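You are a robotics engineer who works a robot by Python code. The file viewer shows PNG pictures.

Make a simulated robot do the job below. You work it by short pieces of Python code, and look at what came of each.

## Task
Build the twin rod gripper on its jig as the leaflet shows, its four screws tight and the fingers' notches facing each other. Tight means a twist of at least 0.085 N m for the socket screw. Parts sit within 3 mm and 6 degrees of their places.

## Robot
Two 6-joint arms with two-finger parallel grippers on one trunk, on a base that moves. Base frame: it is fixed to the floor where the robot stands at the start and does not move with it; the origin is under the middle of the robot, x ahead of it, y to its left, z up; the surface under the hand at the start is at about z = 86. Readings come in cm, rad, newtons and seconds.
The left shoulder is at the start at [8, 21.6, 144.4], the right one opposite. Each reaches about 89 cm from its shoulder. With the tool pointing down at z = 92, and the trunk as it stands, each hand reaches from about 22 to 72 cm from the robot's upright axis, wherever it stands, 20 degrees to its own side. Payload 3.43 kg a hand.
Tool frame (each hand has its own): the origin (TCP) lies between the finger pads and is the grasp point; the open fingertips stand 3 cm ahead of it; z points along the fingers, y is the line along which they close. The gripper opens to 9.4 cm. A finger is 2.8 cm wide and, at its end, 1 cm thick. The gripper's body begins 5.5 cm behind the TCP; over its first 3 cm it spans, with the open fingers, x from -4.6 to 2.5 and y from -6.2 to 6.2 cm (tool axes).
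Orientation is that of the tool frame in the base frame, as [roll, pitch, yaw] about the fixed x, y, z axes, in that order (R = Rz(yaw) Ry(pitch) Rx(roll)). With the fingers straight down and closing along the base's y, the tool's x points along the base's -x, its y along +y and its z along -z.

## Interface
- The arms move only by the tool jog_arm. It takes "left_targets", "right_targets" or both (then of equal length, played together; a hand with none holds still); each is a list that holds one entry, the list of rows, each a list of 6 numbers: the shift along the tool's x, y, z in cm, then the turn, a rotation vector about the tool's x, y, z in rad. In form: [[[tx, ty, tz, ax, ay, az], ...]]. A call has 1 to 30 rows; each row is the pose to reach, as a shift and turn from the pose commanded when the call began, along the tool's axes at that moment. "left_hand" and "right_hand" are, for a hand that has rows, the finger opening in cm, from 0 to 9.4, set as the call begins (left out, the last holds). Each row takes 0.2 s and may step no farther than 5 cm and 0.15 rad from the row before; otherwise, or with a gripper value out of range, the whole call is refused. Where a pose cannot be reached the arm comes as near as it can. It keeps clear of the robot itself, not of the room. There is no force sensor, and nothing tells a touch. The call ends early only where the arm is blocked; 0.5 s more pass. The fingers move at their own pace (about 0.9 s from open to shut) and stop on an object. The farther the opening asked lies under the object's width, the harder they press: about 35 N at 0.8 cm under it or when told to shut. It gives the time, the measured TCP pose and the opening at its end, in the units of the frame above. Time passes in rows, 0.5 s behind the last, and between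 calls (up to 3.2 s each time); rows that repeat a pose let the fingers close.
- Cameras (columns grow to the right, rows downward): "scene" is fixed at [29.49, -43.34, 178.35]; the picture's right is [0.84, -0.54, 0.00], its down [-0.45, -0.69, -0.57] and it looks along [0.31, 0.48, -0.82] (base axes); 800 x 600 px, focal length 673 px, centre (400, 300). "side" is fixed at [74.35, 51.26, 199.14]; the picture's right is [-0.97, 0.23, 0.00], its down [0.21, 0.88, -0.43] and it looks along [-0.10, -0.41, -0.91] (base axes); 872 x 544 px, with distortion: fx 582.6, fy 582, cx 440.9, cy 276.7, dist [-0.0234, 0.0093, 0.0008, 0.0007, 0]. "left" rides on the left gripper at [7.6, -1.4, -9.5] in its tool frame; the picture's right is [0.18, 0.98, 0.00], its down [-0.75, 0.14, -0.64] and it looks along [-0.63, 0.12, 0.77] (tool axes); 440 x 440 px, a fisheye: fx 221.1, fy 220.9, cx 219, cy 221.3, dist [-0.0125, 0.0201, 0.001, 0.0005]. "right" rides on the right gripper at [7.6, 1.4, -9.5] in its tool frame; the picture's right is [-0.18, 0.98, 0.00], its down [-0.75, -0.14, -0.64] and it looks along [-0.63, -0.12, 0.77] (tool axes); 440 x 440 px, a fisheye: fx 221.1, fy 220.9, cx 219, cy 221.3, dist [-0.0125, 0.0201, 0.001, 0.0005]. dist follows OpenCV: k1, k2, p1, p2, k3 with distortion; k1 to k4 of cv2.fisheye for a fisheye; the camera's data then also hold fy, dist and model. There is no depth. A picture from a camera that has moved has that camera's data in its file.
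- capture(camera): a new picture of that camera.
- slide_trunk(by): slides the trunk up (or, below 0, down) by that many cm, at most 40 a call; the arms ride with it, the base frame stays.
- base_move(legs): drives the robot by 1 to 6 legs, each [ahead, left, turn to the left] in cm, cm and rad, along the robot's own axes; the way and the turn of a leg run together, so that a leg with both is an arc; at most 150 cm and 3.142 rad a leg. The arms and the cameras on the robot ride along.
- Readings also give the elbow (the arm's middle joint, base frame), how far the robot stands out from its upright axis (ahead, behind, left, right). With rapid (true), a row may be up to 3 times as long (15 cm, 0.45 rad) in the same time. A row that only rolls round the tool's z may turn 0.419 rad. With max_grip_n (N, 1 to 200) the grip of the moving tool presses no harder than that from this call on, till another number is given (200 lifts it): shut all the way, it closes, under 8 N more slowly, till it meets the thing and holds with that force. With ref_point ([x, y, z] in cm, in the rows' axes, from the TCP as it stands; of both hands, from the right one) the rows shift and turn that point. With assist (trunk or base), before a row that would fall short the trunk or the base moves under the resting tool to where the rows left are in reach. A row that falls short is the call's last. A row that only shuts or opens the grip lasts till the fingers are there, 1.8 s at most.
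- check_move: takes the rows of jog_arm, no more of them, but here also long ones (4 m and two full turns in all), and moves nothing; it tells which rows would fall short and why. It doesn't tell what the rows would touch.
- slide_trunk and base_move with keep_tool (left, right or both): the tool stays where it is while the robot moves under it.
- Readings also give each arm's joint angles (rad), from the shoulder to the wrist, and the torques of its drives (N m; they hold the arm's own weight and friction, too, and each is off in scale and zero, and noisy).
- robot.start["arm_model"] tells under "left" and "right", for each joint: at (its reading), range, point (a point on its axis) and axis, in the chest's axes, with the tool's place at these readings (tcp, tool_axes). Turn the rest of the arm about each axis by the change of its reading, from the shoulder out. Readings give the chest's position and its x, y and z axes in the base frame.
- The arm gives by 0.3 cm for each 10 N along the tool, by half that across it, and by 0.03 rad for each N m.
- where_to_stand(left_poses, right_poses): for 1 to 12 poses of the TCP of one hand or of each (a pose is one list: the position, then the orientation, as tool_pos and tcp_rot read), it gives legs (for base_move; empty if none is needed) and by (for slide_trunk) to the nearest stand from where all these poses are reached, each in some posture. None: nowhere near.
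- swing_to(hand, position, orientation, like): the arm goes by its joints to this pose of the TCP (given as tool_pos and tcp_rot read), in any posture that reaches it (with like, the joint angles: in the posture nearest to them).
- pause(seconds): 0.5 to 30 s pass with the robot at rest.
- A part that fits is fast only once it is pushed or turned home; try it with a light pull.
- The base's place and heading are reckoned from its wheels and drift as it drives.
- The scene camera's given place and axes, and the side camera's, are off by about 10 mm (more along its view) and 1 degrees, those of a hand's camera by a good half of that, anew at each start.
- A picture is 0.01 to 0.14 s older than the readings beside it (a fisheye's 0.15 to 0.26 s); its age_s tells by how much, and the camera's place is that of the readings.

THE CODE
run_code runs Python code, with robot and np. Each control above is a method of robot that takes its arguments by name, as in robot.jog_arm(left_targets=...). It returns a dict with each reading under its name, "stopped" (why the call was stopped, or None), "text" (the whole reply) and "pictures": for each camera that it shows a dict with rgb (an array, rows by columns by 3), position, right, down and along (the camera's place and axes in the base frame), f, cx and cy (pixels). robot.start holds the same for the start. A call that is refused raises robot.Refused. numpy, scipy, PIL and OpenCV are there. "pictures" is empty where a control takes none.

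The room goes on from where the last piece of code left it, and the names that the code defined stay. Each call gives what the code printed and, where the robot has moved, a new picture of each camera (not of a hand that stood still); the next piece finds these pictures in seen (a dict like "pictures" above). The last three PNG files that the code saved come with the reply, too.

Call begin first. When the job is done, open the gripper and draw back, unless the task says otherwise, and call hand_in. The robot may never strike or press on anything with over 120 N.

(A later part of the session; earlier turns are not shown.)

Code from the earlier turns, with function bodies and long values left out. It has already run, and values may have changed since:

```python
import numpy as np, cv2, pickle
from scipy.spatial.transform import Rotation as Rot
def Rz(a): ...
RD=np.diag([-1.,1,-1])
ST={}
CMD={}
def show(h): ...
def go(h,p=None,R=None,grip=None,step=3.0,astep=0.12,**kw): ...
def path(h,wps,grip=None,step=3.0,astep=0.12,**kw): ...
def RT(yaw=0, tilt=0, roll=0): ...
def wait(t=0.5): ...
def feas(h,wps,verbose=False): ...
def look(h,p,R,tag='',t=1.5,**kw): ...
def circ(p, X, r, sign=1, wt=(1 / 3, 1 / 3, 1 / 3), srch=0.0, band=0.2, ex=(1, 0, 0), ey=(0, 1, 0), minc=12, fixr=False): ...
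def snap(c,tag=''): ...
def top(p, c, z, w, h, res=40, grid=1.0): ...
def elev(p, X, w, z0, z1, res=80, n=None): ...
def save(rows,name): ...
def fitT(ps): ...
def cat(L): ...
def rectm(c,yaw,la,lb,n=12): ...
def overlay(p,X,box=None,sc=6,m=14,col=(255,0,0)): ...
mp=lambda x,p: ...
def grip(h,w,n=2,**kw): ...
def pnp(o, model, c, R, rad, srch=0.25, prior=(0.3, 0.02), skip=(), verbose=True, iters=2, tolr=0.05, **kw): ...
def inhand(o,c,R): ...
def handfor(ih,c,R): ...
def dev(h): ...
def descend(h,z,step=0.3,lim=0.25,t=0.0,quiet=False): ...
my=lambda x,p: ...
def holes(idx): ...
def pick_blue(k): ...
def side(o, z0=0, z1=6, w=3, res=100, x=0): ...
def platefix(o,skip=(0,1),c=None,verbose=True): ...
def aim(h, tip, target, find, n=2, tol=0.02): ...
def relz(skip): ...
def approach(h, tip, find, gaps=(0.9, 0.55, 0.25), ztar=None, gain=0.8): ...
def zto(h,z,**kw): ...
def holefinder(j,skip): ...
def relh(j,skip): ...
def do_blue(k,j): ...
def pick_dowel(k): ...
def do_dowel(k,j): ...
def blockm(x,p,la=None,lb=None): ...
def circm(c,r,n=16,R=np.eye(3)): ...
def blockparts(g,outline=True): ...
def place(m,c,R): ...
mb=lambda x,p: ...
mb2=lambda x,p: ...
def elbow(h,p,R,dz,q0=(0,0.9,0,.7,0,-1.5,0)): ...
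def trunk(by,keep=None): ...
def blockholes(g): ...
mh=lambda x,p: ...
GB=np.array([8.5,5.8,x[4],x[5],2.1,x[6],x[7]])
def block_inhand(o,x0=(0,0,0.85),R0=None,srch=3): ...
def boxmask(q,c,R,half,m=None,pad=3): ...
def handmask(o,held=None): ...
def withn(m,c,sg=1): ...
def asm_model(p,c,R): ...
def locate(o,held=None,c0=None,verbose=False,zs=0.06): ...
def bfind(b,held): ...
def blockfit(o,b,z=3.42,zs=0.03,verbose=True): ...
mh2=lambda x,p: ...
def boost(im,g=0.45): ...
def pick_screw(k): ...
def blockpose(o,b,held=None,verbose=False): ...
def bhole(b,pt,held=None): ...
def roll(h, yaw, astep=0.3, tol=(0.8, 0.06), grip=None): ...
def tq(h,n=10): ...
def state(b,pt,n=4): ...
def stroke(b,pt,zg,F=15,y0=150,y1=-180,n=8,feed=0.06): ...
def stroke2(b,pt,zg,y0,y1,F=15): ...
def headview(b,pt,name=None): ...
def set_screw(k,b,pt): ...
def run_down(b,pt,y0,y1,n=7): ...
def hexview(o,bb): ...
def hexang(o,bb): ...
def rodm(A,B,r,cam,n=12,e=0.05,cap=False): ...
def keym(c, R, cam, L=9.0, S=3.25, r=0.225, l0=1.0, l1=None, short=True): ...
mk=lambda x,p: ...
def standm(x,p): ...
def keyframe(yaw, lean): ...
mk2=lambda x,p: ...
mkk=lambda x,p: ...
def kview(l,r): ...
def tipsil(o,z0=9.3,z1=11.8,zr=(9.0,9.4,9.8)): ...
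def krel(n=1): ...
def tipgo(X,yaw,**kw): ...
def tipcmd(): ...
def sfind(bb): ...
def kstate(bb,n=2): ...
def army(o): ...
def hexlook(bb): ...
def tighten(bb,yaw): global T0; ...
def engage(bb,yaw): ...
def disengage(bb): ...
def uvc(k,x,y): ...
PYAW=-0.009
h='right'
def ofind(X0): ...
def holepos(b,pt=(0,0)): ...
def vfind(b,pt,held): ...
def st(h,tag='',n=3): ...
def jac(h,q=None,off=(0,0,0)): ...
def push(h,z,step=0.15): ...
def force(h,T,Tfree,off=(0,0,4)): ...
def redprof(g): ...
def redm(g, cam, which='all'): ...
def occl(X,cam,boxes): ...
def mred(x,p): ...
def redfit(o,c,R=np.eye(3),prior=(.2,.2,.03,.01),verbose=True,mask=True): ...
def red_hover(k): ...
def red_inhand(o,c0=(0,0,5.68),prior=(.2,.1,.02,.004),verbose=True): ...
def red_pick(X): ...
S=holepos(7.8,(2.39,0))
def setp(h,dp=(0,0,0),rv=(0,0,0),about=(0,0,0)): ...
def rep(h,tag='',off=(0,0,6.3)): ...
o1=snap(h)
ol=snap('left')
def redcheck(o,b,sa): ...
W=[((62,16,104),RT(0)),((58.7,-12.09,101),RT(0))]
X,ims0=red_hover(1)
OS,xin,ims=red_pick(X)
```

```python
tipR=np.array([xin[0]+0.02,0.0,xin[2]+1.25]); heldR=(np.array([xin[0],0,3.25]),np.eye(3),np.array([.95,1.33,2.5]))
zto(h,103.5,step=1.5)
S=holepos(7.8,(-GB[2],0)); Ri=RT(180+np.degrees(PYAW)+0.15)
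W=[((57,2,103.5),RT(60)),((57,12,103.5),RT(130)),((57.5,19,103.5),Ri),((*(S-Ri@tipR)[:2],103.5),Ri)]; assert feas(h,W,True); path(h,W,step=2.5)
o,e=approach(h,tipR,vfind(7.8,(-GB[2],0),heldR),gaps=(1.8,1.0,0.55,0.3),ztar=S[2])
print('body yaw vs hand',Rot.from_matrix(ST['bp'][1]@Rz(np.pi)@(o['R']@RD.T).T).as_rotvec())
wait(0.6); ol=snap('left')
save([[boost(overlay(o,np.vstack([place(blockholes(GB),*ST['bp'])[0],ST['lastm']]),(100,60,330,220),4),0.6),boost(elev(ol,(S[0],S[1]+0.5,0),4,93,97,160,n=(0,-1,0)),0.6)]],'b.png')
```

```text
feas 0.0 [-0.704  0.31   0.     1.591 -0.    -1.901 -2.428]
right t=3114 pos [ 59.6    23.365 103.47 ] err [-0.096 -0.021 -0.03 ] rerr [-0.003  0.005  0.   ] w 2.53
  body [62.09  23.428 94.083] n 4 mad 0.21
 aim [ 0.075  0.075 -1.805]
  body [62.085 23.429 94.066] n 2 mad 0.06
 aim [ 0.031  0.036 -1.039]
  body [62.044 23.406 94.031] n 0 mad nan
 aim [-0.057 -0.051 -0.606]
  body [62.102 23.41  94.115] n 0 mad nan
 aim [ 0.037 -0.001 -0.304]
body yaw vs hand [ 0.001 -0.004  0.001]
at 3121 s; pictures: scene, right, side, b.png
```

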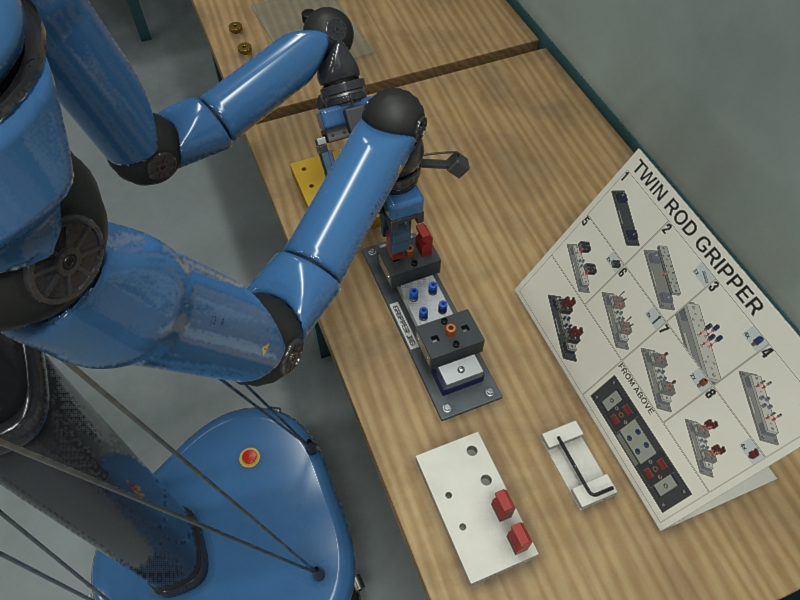

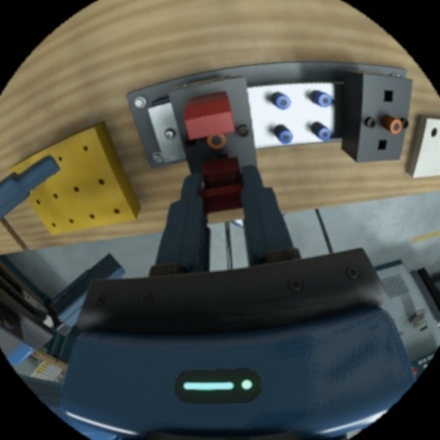

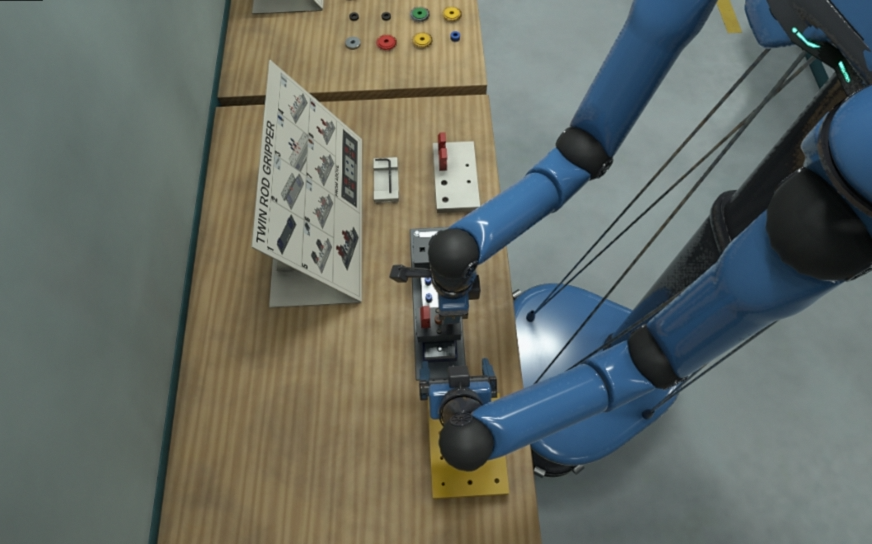

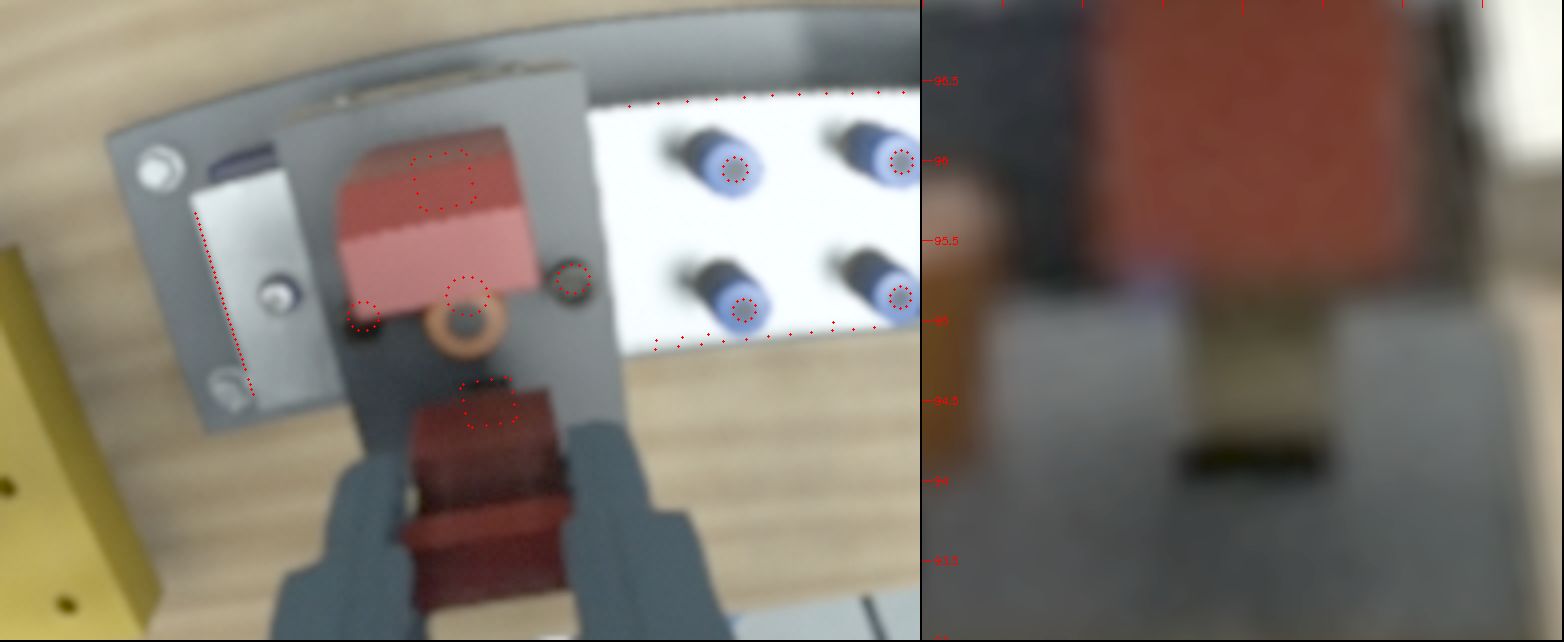

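```python
go(h,CMD[h][0]+[0.02,0,-0.05],verbose=False); Tfree=tq(h,8)
ok=descend(h,99.9,step=0.2,lim=0.22,t=0.5); print(ok); d,T=rep(h)
```

```text
z 101.07 [-0.119 -0.139  0.032] [-0.014  0.397 -0.003] [13.71  6.4  -0.11]
z 100.87 [-0.121 -0.056 -0.006] [-0.146  0.452  0.018] [14.38  6.85 -0.19]
z 100.67 [-0.102 -0.071  0.068] [ 0.018  0.473 -0.002] [14.05  6.83 -0.03]
z 100.47 [-0.013 -0.033  0.05 ] [-0.032  0.374 -0.044] [13.96  6.62 -0.03]
z 100.27 [-0.026 -0.061 -0.055] [-0.103  0.461  0.086] [14.28  6.33 -0.02]
z 100.07 [-0.082 -0.066 -0.105] [-0.005  0.505  0.03 ] [14.16  6.62 -0.04]
z 99.90 [-0.088 -0.091  0.058] [-0.126  0.425  0.045] [13.72  6.91 -0.05]
True
 z 99.90 dev [-0.088 -0.092  0.048] tq [14.228  6.72  -0.03 ] w 2.53
     at 99.948 F radial,up [ 0.348 -0.191] j1 -0.02 j5 -0.11 rot [-0.129  0.429  0.044]
at 3137 s; pictures: scene, right, side
```

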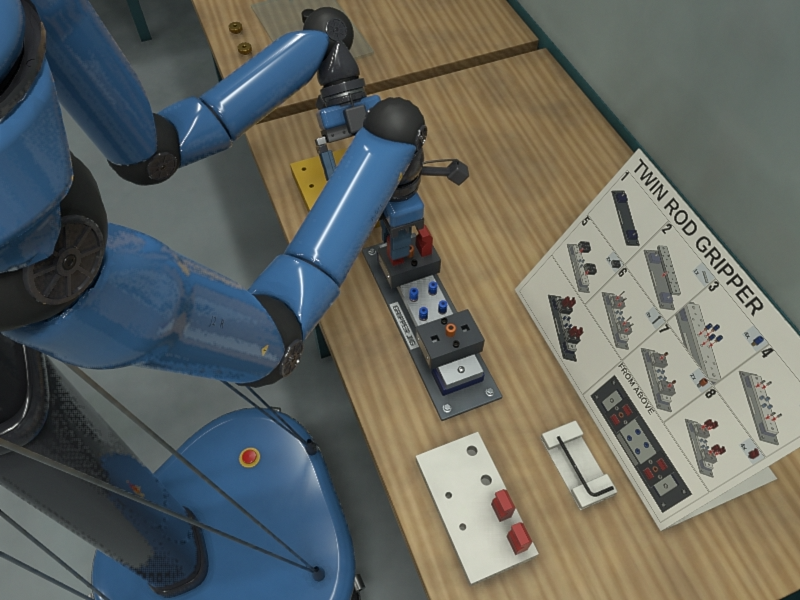

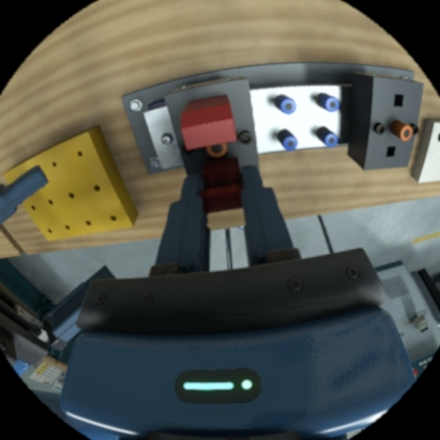

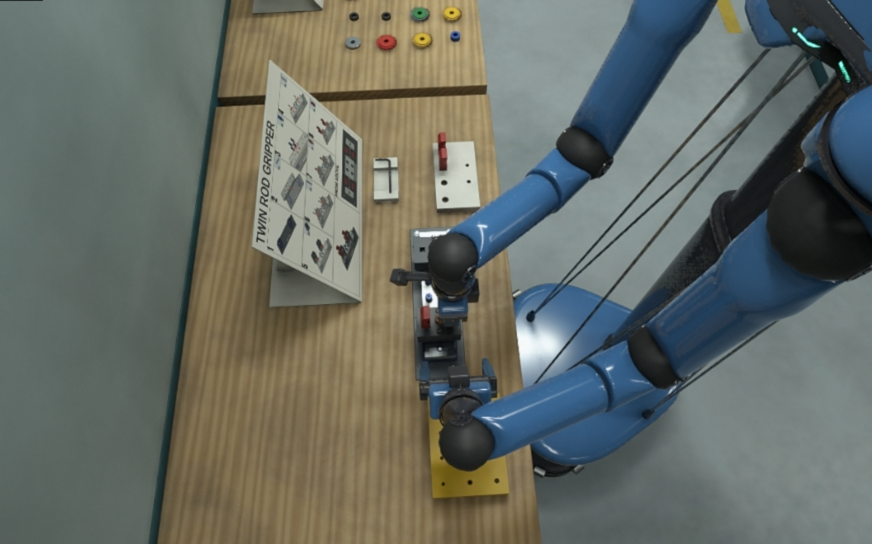

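```python
for z in (99.6,99.2,98.8):
    push(h,z); rep(h)
push(h,99.75); wait(0.5)
grip(h,3.3); wait(0.5); zto(h,103.5,step=0.7); wait(1.0); o1=snap(h); ol=snap('left')
ST['filled'][7.8].append((np.array([-GB[2],0.]),0.9)); ST['occ'].append((np.array([-GB[2],7.77,5.85]),np.array([.95,1.35,2.5])))
redcheck(o1,7.8,-1)
save([[overlay(o1,ST['lastm'],(160,90,290,220),4),boost(elev(ol,(62.05,S[1]+1.27,0),10,92.5,100,70,n=(0,-1,0)),0.6)]],'b.png')
```

```text
z 99.60 dev [-0.067 -0.054  0.279] tq [12.214  5.122  0.158] w 2.53
     at 99.879 F radial,up [1.159 5.279] j1 0.7 j5 -0.17 rot [-0.143 -0.049  0.058]
 z 99.20 dev [-0.066 -0.048  0.678] tq [9.312 2.82  0.484] w 2.53
     at 99.878 F radial,up [ 2.484 13.329] j1 -0.37 j5 0.14 rot [-0.146 -0.061  0.045]
 z 98.80 dev [-0.068 -0.059  1.078] tq [5.534 0.516 0.682] w 2.53
     at 99.878 F radial,up [ 2.733 21.467] j1 0.81 j5 -0.33 rot [ 0.015 -0.071  0.064]
right grip 3.3 -> 3.3
fit [59.63  23.425 94.168 -0.012] n 42 mad 0.206 in 0.98
offset from seat [-0.043  0.019  0.059] yaw -0.011790549236405974
at 3155 s; pictures: scene, right, side, b.png
```

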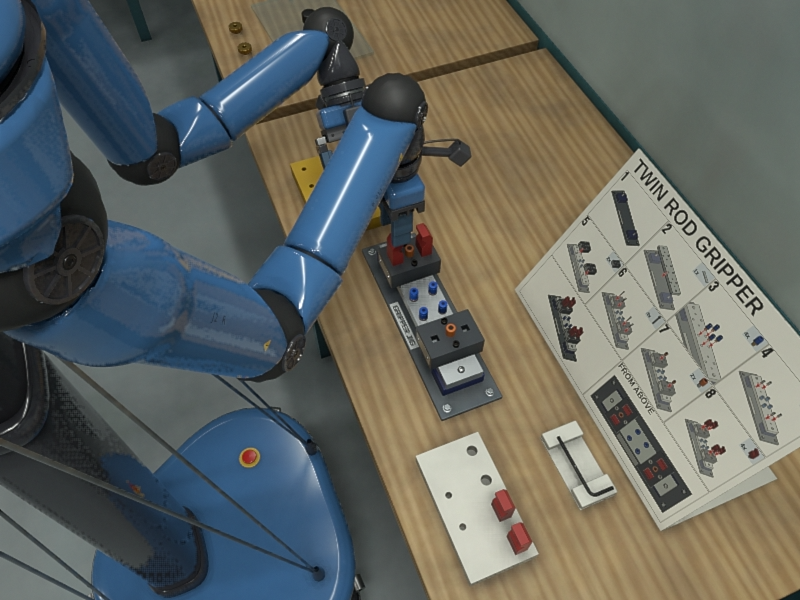

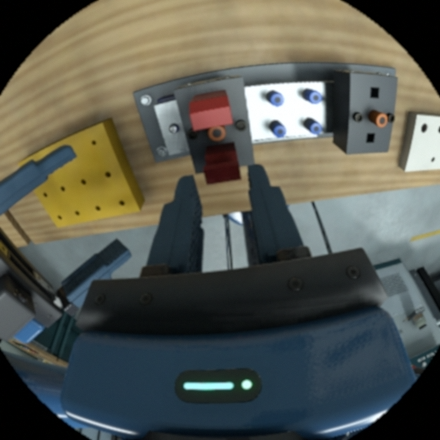

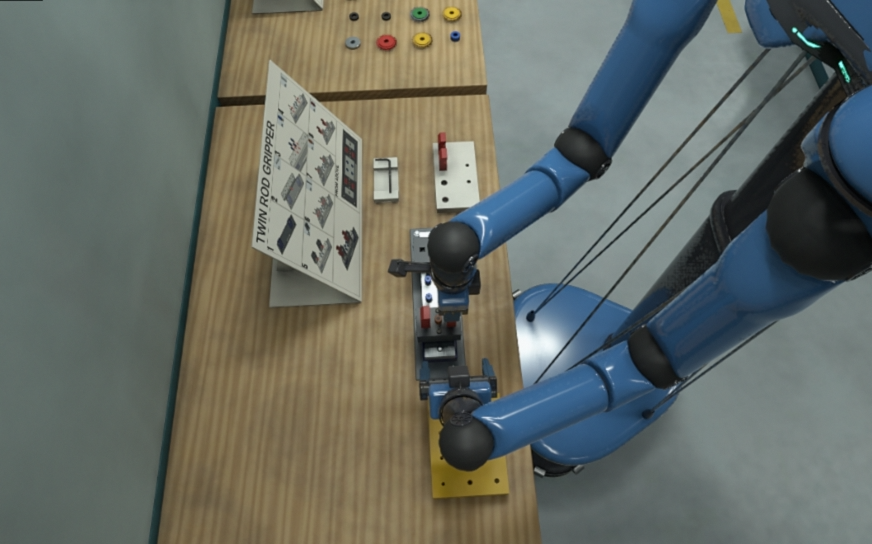

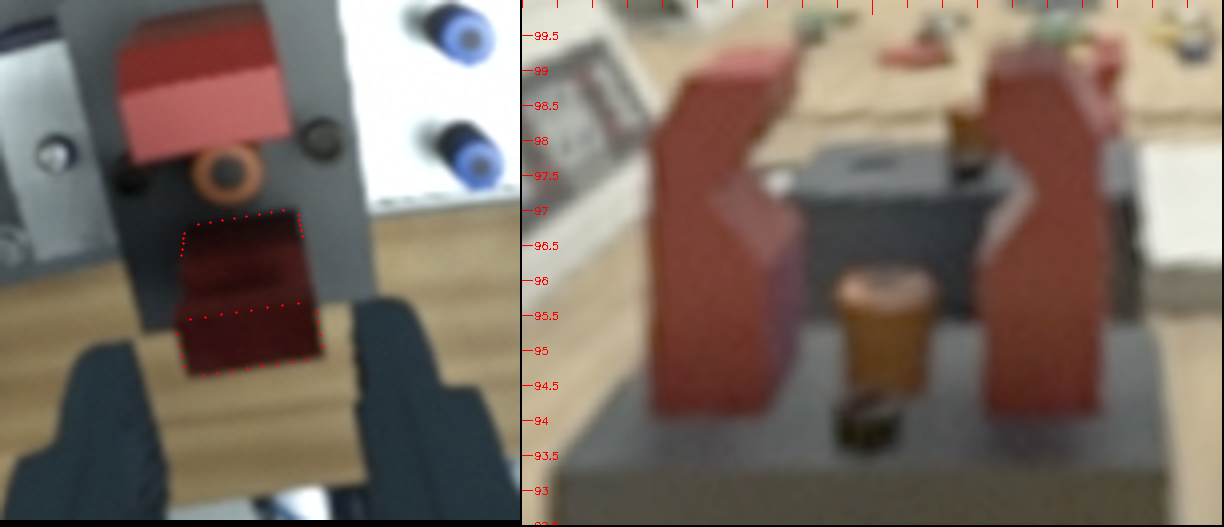

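```python
W=[((57.5,18,104),RT(175)),((57,12,103.5),RT(130)),((57,2,103.5),RT(60)),((58.7,-16.5,101),RT(0))]; assert feas(h,W); path(h,W,grip=3.2)
X,ims0=red_hover(2); print(X)
OS,xin,ims=red_pick(X)
assert 2.4<OS[3]['w']<2.65
tipR=np.array([xin[0]+0.02,0.0,xin[2]+1.25]); heldR=(np.array([xin[0],0,3.25]),np.eye(3),np.array([.95,1.33,2.5]))
zto(h,103.5,step=1.5)
S=holepos(-7.8,(GB[2],0)); Ri=RT(np.degrees(PYAW)+0.2)
W=[((S[0],0,103.5),Ri),((*(S-Ri@tipR)[:2],103.5),Ri)]; assert feas(h,W,True); path(h,W,step=2.5)
o,e=approach(h,tipR,vfind(-7.8,(GB[2],0),heldR),gaps=(1.8,1.0,0.55,0.3),ztar=S[2])
print('body yaw vs hand',Rot.from_matrix(ST['bp'][1]@(o['R']@RD.T).T).as_rotvec())
save([ims[3:]+[boost(overlay(o,np.vstack([place(blockholes(GB),*ST['bp'])[0],ST['lastm']]),(130,60,360,220),4),0.6)]],'b.png')
```

```text
right t=3162 pos [ 58.563 -16.639 101.07 ] err [-0.137 -0.139  0.07 ] rerr [-0.001  0.003 -0.001] w 3.22
fit [ 58.708 -16.479  88.144   0.003] n 41 mad 0.157 in 0.83
fit [ 58.737 -16.487  88.119   0.   ] n 39 mad 0.116 in 0.87
[ 58.723 -16.483  88.132   0.001]
fit [-0.014 -0.008  5.705  0.001] n 34 mad 0.181 in 0.82
right grip 0 -> 2.5
fit [-0.007  0.01   5.699  0.001] n 25 mad 0.109 in 0.88
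(array([-0.055, -0.046,  0.055]), array([ 0.001,  0.002, -0.   ]))
fit [-0.013  0.004  5.7    0.002] n 23 mad 0.285 in 0.7
fit [-0.003  0.01   5.7    0.001] n 25 mad 0.154 in 0.8
w 2.5
feas 0.0 [-0.345  0.206  0.     1.737 -0.    -1.943  0.354]
right t=3183 pos [ 64.382   7.714 103.36 ] err [ 0.013 -0.094 -0.14 ] rerr [-0.002  0.002  0.005] w 2.5
  body [61.997  7.845 94.107] n 14 mad 0.18
 aim [ 0.053  0.042 -1.799]
  body [62.004  7.883 94.069] n 13 mad 0.13
 aim [ 0.001  0.042 -1.051]
  body [62.035  7.889 94.09 ] n 13 mad 0.18
 aim [ 0.052  0.005 -0.556]
  body [62.022  7.884 94.085] n 10 mad 0.05
 aim [-0.006 -0.008 -0.318]
body yaw vs hand [ 0.003 -0.001 -0.003]
at 3190 s; pictures: scene, right, side, b.png
```

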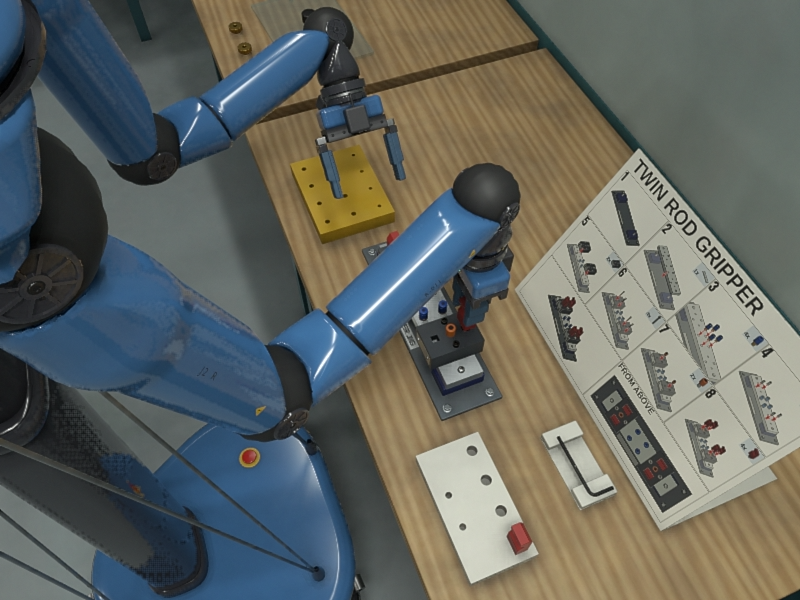

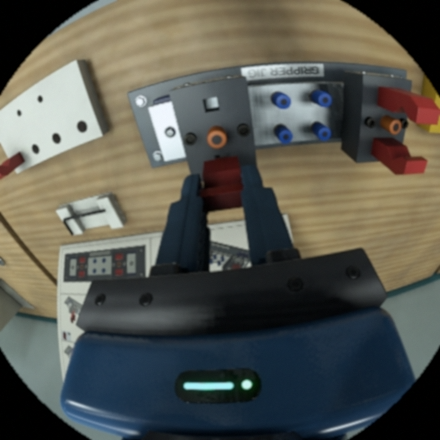

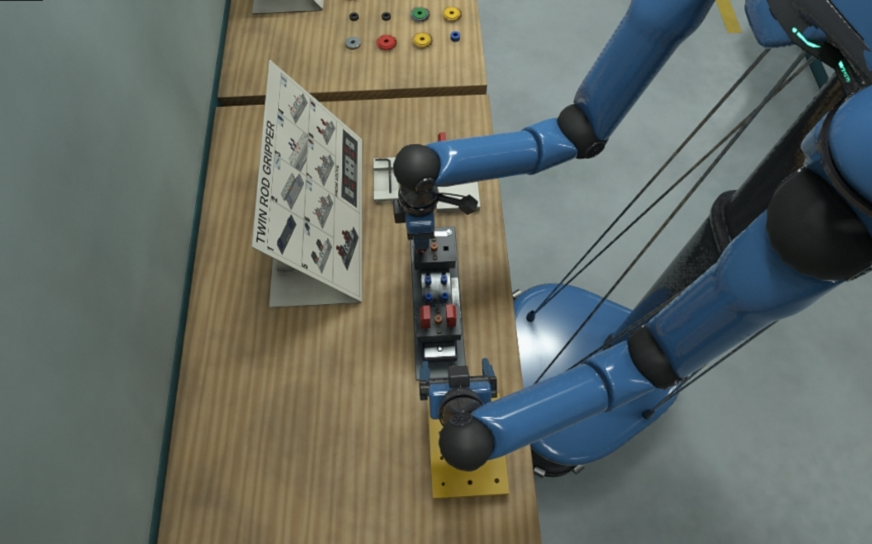

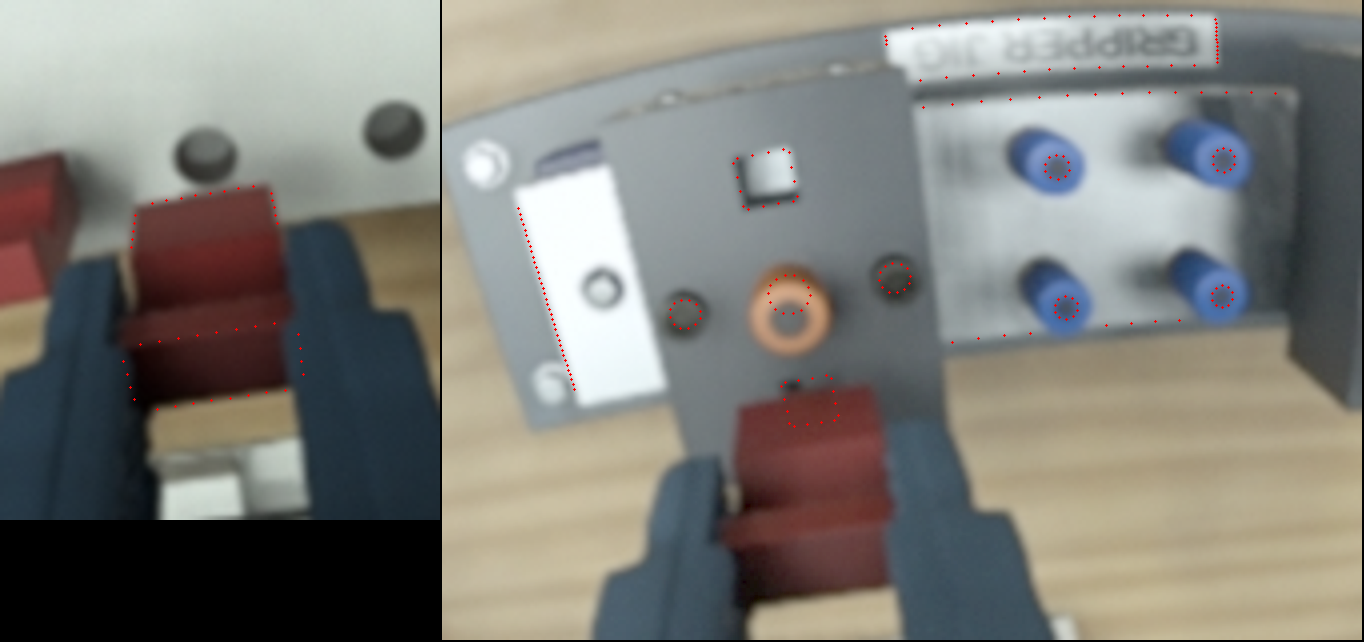

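```python
Tfree=tq(h,8)
ok=descend(h,99.9,step=0.2,lim=0.22,t=0.5); print(ok); d,T=rep(h)
if ok:
    for z in (99.6,99.2,98.8):
        push(h,z); rep(h)
    push(h,99.75)
```

```text
z 101.14 [-0.021 -0.067 -0.026] [0.097 0.172 0.473] [11.74  6.7  -0.13]
z 100.94 [ 0.007 -0.115 -0.095] [-0.016  0.096  0.536] [12.52  6.24 -0.17]
z 100.74 [ 0.009 -0.06   0.078] [0.057 0.193 0.406] [11.64  6.61 -0.13]
z 100.54 [ 0.006 -0.085  0.002] [-0.04   0.133  0.488] [12.    7.02 -0.24]
z 100.34 [-0.057 -0.058  0.027] [-0.018  0.137  0.566] [11.48  6.48 -0.17]
z 100.14 [0.019 0.001 0.103] [-0.057  0.124  0.552] [12.14  6.66 -0.14]
z 99.94 [-0.07  -0.068  0.005] [-0.066  0.337  0.435] [12.61  6.92  0.02]
z 99.90 [-0.071 -0.063  0.014] [-0.066  0.34   0.435] [12.54  6.5  -0.01]
True
 z 99.90 dev [-0.07  -0.068  0.009] tq [12.424  6.632  0.04 ] w 2.5
     at 99.909 F radial,up [ 0.572 -0.063] j1 0.21 j5 -0.02 rot [-0.066  0.34   0.435]
 z 99.60 dev [-0.006 -0.09   0.289] tq [10.432  5.058  0.084] w 2.5
     at 99.889 F radial,up [0.788 5.008] j1 -0.07 j5 0.03 rot [-0.063  0.172  0.547]
 z 99.20 dev [-0.007 -0.088  0.688] tq [7.284 2.812 0.368] w 2.5
     at 99.888 F radial,up [ 1.408 13.028] j1 -0.49 j5 0.17 rot [-0.084  0.025  0.538]
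 z 98.80 dev [-0.002 -0.11   1.053] tq [5.03  1.078 0.534] w 2.5
     at 99.853 F radial,up [ 1.925 18.986] j1 -0.51 j5 0.29 rot [-0.157 -0.093  0.315]
at 3219 s; pictures: scene, right, side
```

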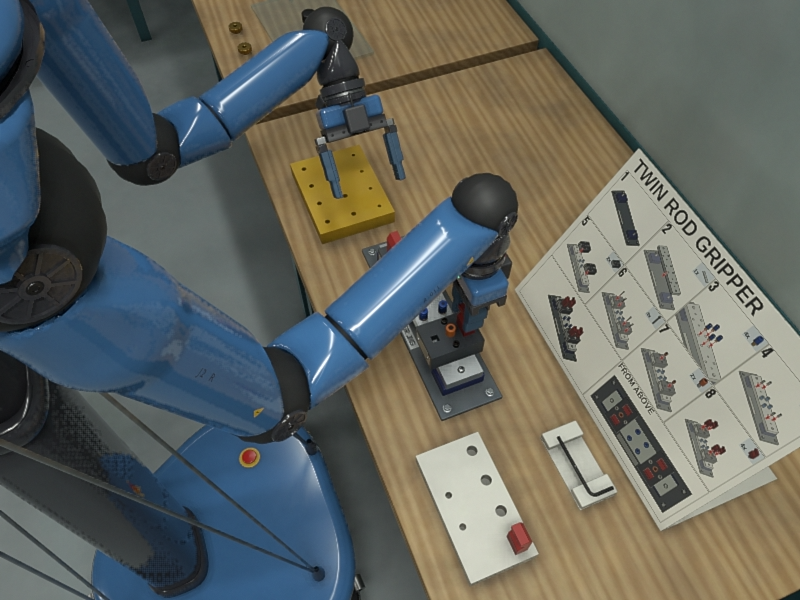

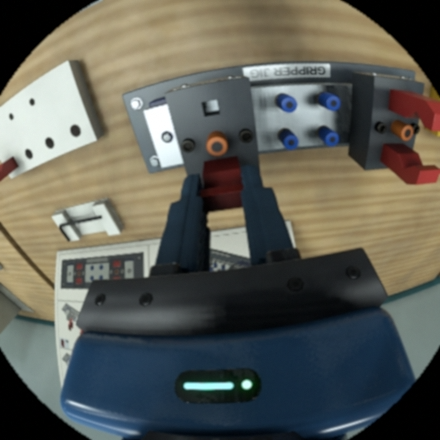

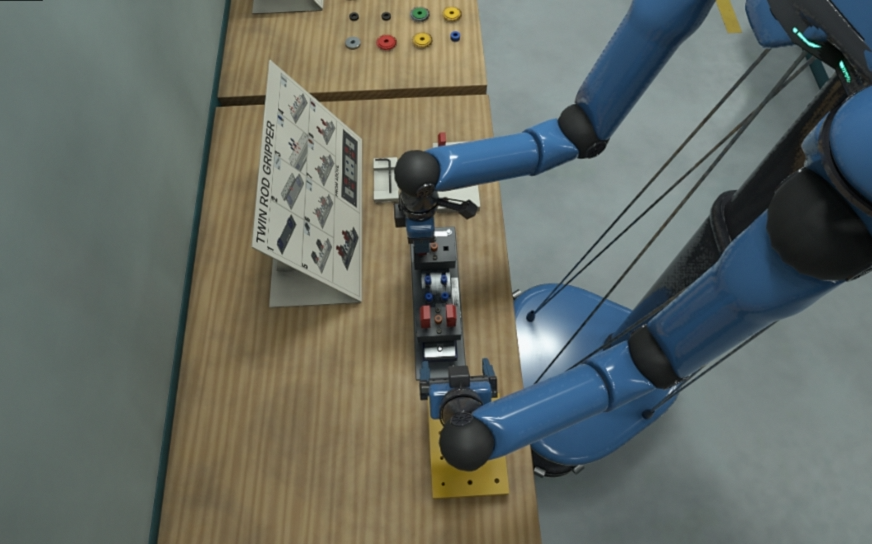

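```python
grip(h,3.3); wait(0.5); zto(h,103.5,step=0.7); wait(1.0); o1=snap(h)
ST['filled'][-7.8].append((np.array([GB[2],0.]),0.9)); ST['occ'].append((np.array([GB[2],-7.77,5.85]),np.array([.95,1.35,2.5])))
redcheck(o1,-7.8,1)
W=[((63,0,103.5),RT(0)),((58.68,-21,101),RT(0))]; assert feas(h,W); path(h,W,grip=3.2)
X,ims0=red_hover(3); print(X)
OS,xin,ims=red_pick(X)
assert 2.4<OS[3]['w']<2.65
tipR=np.array([xin[0]+0.02,0.0,xin[2]+1.25]); heldR=(np.array([xin[0],0,3.25]),np.eye(3),np.array([.95,1.33,2.5]))
zto(h,103.5,step=1.5)
S=holepos(-7.8,(-GB[2],0)); Ri=RT(180+np.degrees(PYAW)+0.1)
W=[((57.5,-8,103.5),RT(60)),((57,2,103.5),RT(130)),((57,7.8,103.5),Ri),((*(S-Ri@tipR)[:2],103.5),Ri)]; assert feas(h,W,True); path(h,W,step=2.5)
o,e=approach(h,tipR,vfind(-7.8,(-GB[2],0),heldR),gaps=(1.8,1.0,0.55,0.3),ztar=S[2])
print('body yaw vs hand',Rot.from_matrix(ST['bp'][1]@Rz(np.pi)@(o['R']@RD.T).T).as_rotvec())
save([ims[3:]+[boost(overlay(o,np.vstack([place(blockholes(GB),*ST['bp'])[0],ST['lastm']]),(80,60,310,220),4),0.6)]],'b.png')
```

```text
right grip 3.3 -> 3.28
fit [64.419  7.932 94.162  0.008] n 42 mad 0.159 in 0.9
offset from seat [0.027 0.027 0.041] yaw 0.007590033870902504
right t=3227 pos [ 58.576 -21.195 101.06 ] err [-0.104 -0.195  0.06 ] rerr [-0.002  0.004  0.002] w 3.23
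fit [ 58.745 -20.947  88.134   0.008] n 40 mad 0.175 in 0.88
fit [ 58.767 -20.994  88.104   0.001] n 41 mad 0.134 in 0.85
[ 58.756 -20.971  88.119   0.005]
fit [0.075 0.013 5.74  0.001] n 34 mad 0.191 in 0.85
right grip 0 -> 2.5
fit [0.066 0.022 5.723 0.   ] n 27 mad 0.186 in 0.85
(array([-0.085, -0.003,  0.095]), array([-0.003,  0.003,  0.001]))
fit [ 0.07   0.025  5.719 -0.   ] n 23 mad 0.291 in 0.7
fit [0.065 0.036 5.724 0.   ] n 27 mad 0.226 in 0.74
w 2.5
feas 0.0 [-0.391  0.088  0.     1.893 -0.    -1.98  -2.74 ]
right t=3252 pos [ 59.383   7.857 103.72 ] err [-0.1    0.005  0.22 ] rerr [-0.003  0.    -0.001] w 2.5
  body [62.034  7.851 94.12 ] n 5 mad 0.19
 aim [ 0.112  0.037 -1.785]
  body [62.071  7.79  94.11 ] n 2 mad 0.08
 aim [ 0.069 -0.031 -1.   ]
  body [62.024  7.857 94.065] n 2 mad 0.05
 aim [-0.044  0.039 -0.594]
  body [62.009  7.846 94.052] n 0 mad nan
 aim [-0.003  0.007 -0.355]
body yaw vs hand [ 0.004 -0.     0.001]
at 3258 s; pictures: scene, right, side, b.png
```

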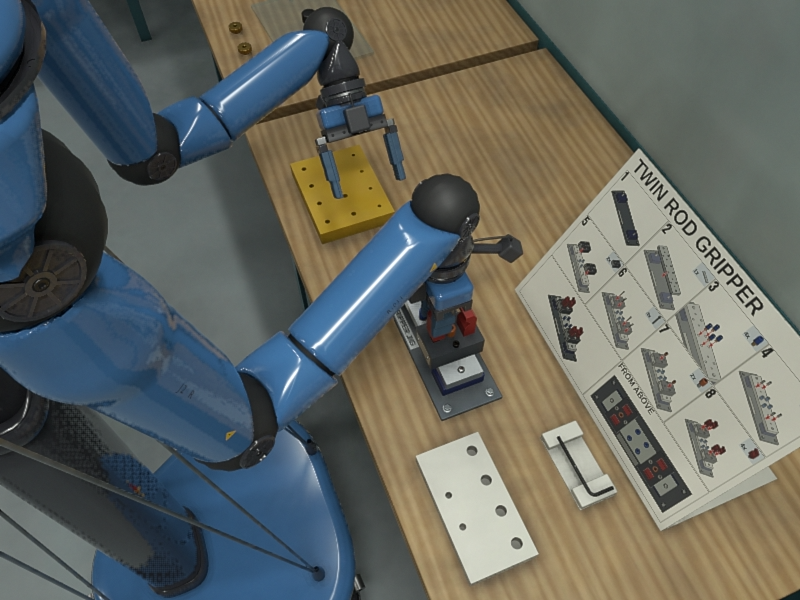

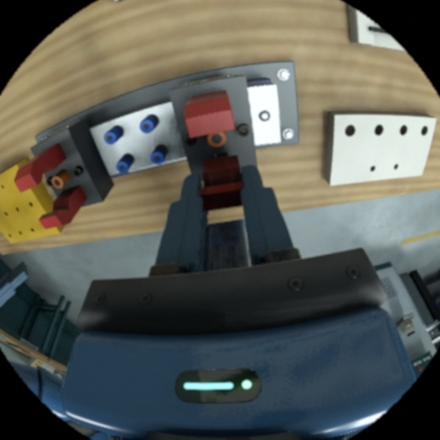

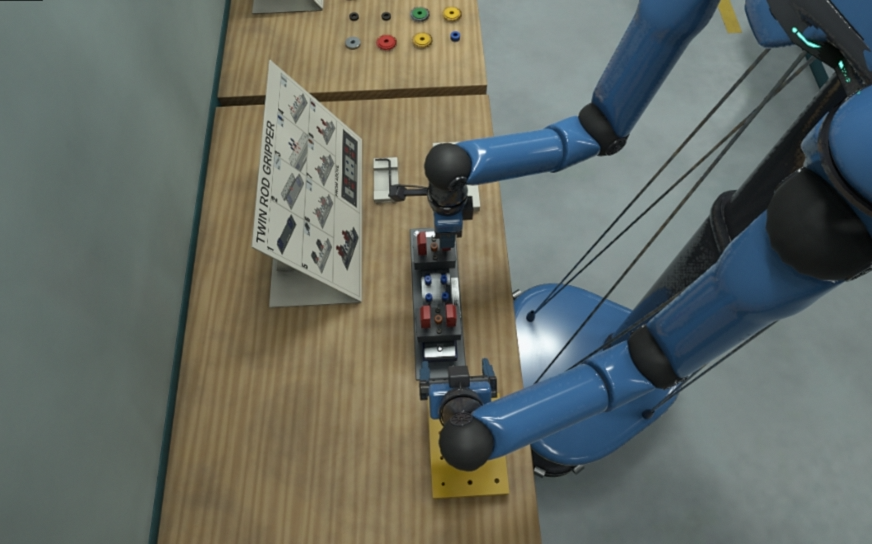

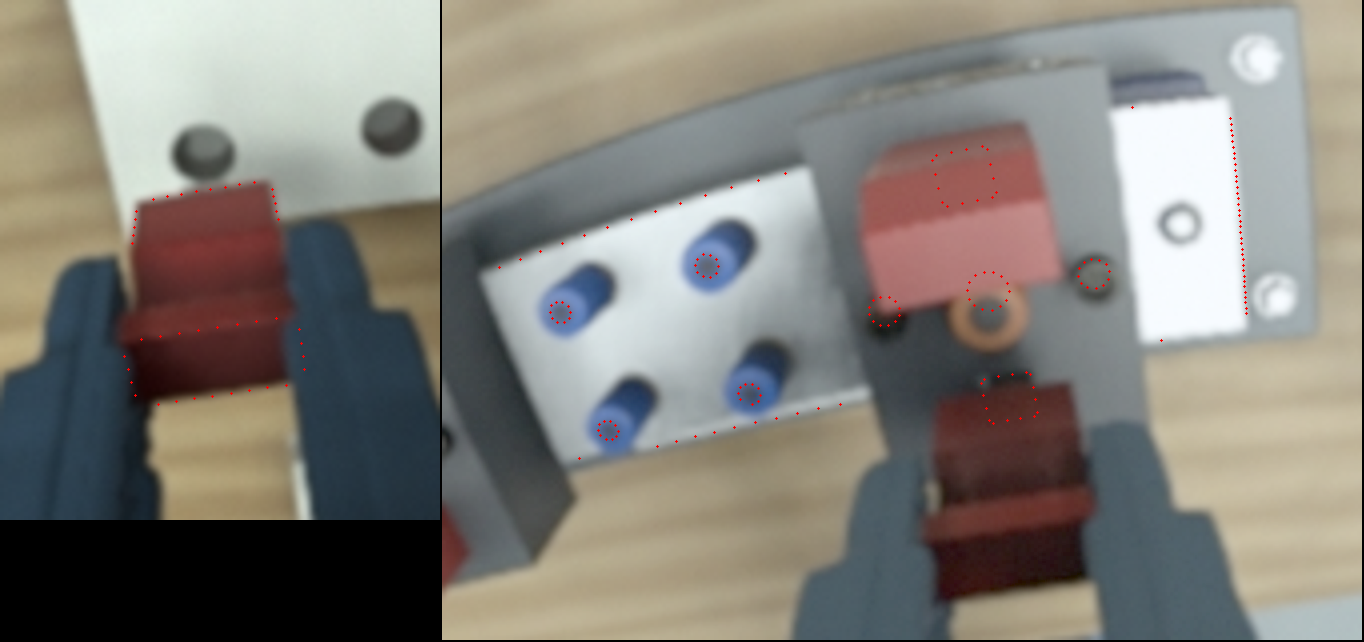

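```python
go(h,CMD[h][0]+[0.0,0.02,-0.05],verbose=False); Tfree=tq(h,8)
ok=descend(h,99.92,step=0.2,lim=0.24,t=0.5); print(ok); d,T=rep(h)
if ok:
    for z in (99.6,99.2,98.8):
        push(h,z); rep(h)
    push(h,99.78)
```

```text
z 101.11 [ 0.042 -0.043  0.073] [-0.314  0.117 -0.074] [ 9.79  6.57 -0.17]
z 100.91 [-0.087 -0.028  0.102] [-0.508  0.133 -0.021] [10.09  6.05 -0.14]
z 100.71 [-0.102 -0.032  0.06 ] [-0.267  0.009 -0.053] [10.32  6.51 -0.09]
z 100.51 [-0.047 -0.111 -0.021] [-0.319  0.139  0.01 ] [10.24  6.56 -0.03]
z 100.31 [ 0.017 -0.084 -0.   ] [-0.386  0.156 -0.008] [10.63  6.1   0.  ]
z 100.11 [-0.068 -0.042  0.07 ] [-0.337  0.153 -0.102] [ 9.98  6.32 -0.08]
z 99.92 [-0.074 -0.114  0.027] [-0.443  0.137 -0.113] [ 9.62  6.58 -0.01]
True
 z 99.92 dev [-0.074 -0.113  0.028] tq [10.2    6.67   0.022] w 2.5
     at 99.948 F radial,up [ 0.495 -0.001] j1 0.18 j5 -0.05 rot [-0.339  0.139 -0.113]
 z 99.60 dev [-0.172  0.012  0.291] tq [8.424 4.958 0.14 ] w 2.5
     at 99.891 F radial,up [1.082 5.711] j1 -0.35 j5 0.03 rot [-0.082 -0.025 -0.016]
 z 99.20 dev [-0.173  0.011  0.688] tq [5.91  2.614 0.398] w 2.5
     at 99.888 F radial,up [ 2.013 13.814] j1 -0.4 j5 0.18 rot [-0.099 -0.059 -0.023]
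 z 98.80 dev [-0.176  0.019  1.085] tq [2.938 0.282 0.608] w 2.5
     at 99.885 F radial,up [ 2.313 21.843] j1 -0.98 j5 0.32 rot [-0.158 -0.097 -0.082]
at 3287 s; pictures: scene, right, side
```

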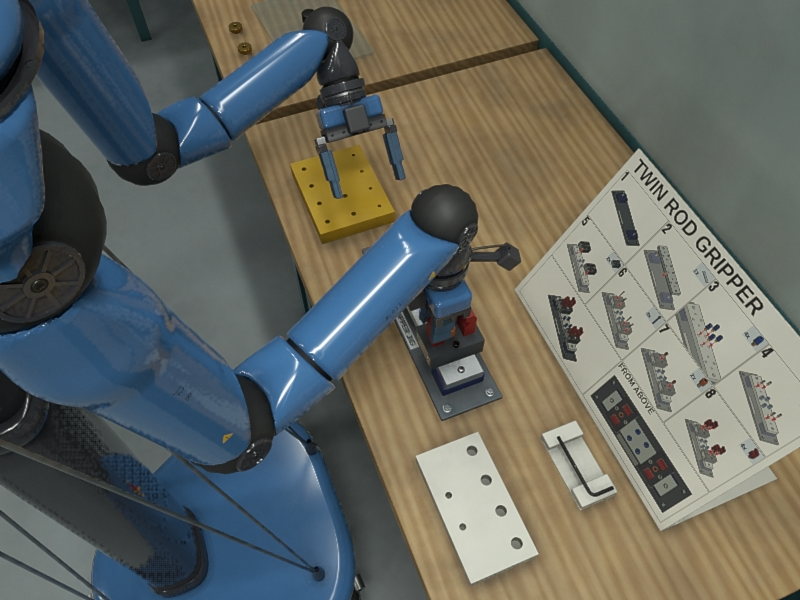

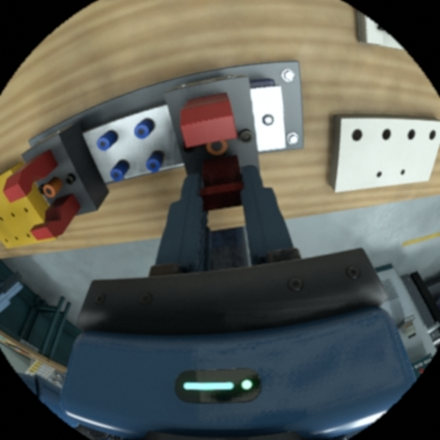

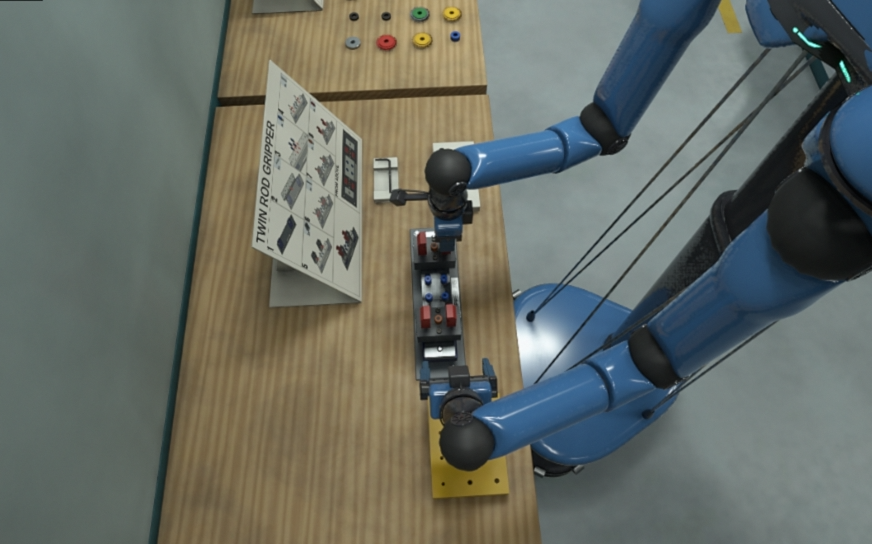

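```python
grip(h,3.3); wait(0.5); zto(h,103.5,step=0.7); wait(1.0); o1=snap(h)
ST['filled'][-7.8].append((np.array([-GB[2],0.]),0.9)); ST['occ'].append((np.array([-GB[2],-7.77,5.85]),np.array([.95,1.35,2.5])))
redcheck(o1,-7.8,-1)
W=[((58.5,2,103.5),RT(130)),((60,-4,103),RT(90,10))]; assert feas(h,W); path(h,W,grip=9.4)
oe=look(h,(62,-3,101),RT(90,42),'fin')
W=[((62,-6,103),RT(80,10)),((62,-18,103),RT(0))]; assert feas(h,W); path(h,W)
W=[((62,36,103.5),RT(-45,15)),((69.6,30,104.5),RT(0))]; assert feas('left',W); path('left',W)
FT=[look('left',(69.6,bb_,104.6),RT(0),'fin') for bb_ in (24.8,17,9.2)]
save([[boost(elev(oe,(62,6.5,0),10,92.5,100.5,70,n=(0,1,0)),0.6)],[top(FT[1],(61.9,15.7),92,36,13,40,0)]],'b.png')
```

```text
right grip 3.3 -> 3.3
fit [59.594  7.89  94.259  0.005] n 42 mad 0.188 in 0.9
offset from seat [-0.031 -0.016  0.143] yaw 0.004558639071588024
right t=3295 pos [ 59.954  -4.195 103.01 ] err [-0.046 -0.195  0.01 ] rerr [ 0.    -0.002  0.002] w 9.36
right t=3302 pos [ 61.911 -18.085 103.11 ] err [-0.089 -0.085  0.11 ] rerr [-0.001  0.002 -0.004] w 9.36
left t=3306 pos [ 69.672  30.046 104.5  ] err [0.072 0.046 0.   ] rerr [-0.001  0.004  0.006] w 9.38
at 3314 s; pictures: scene, right, left, side, b.png
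```

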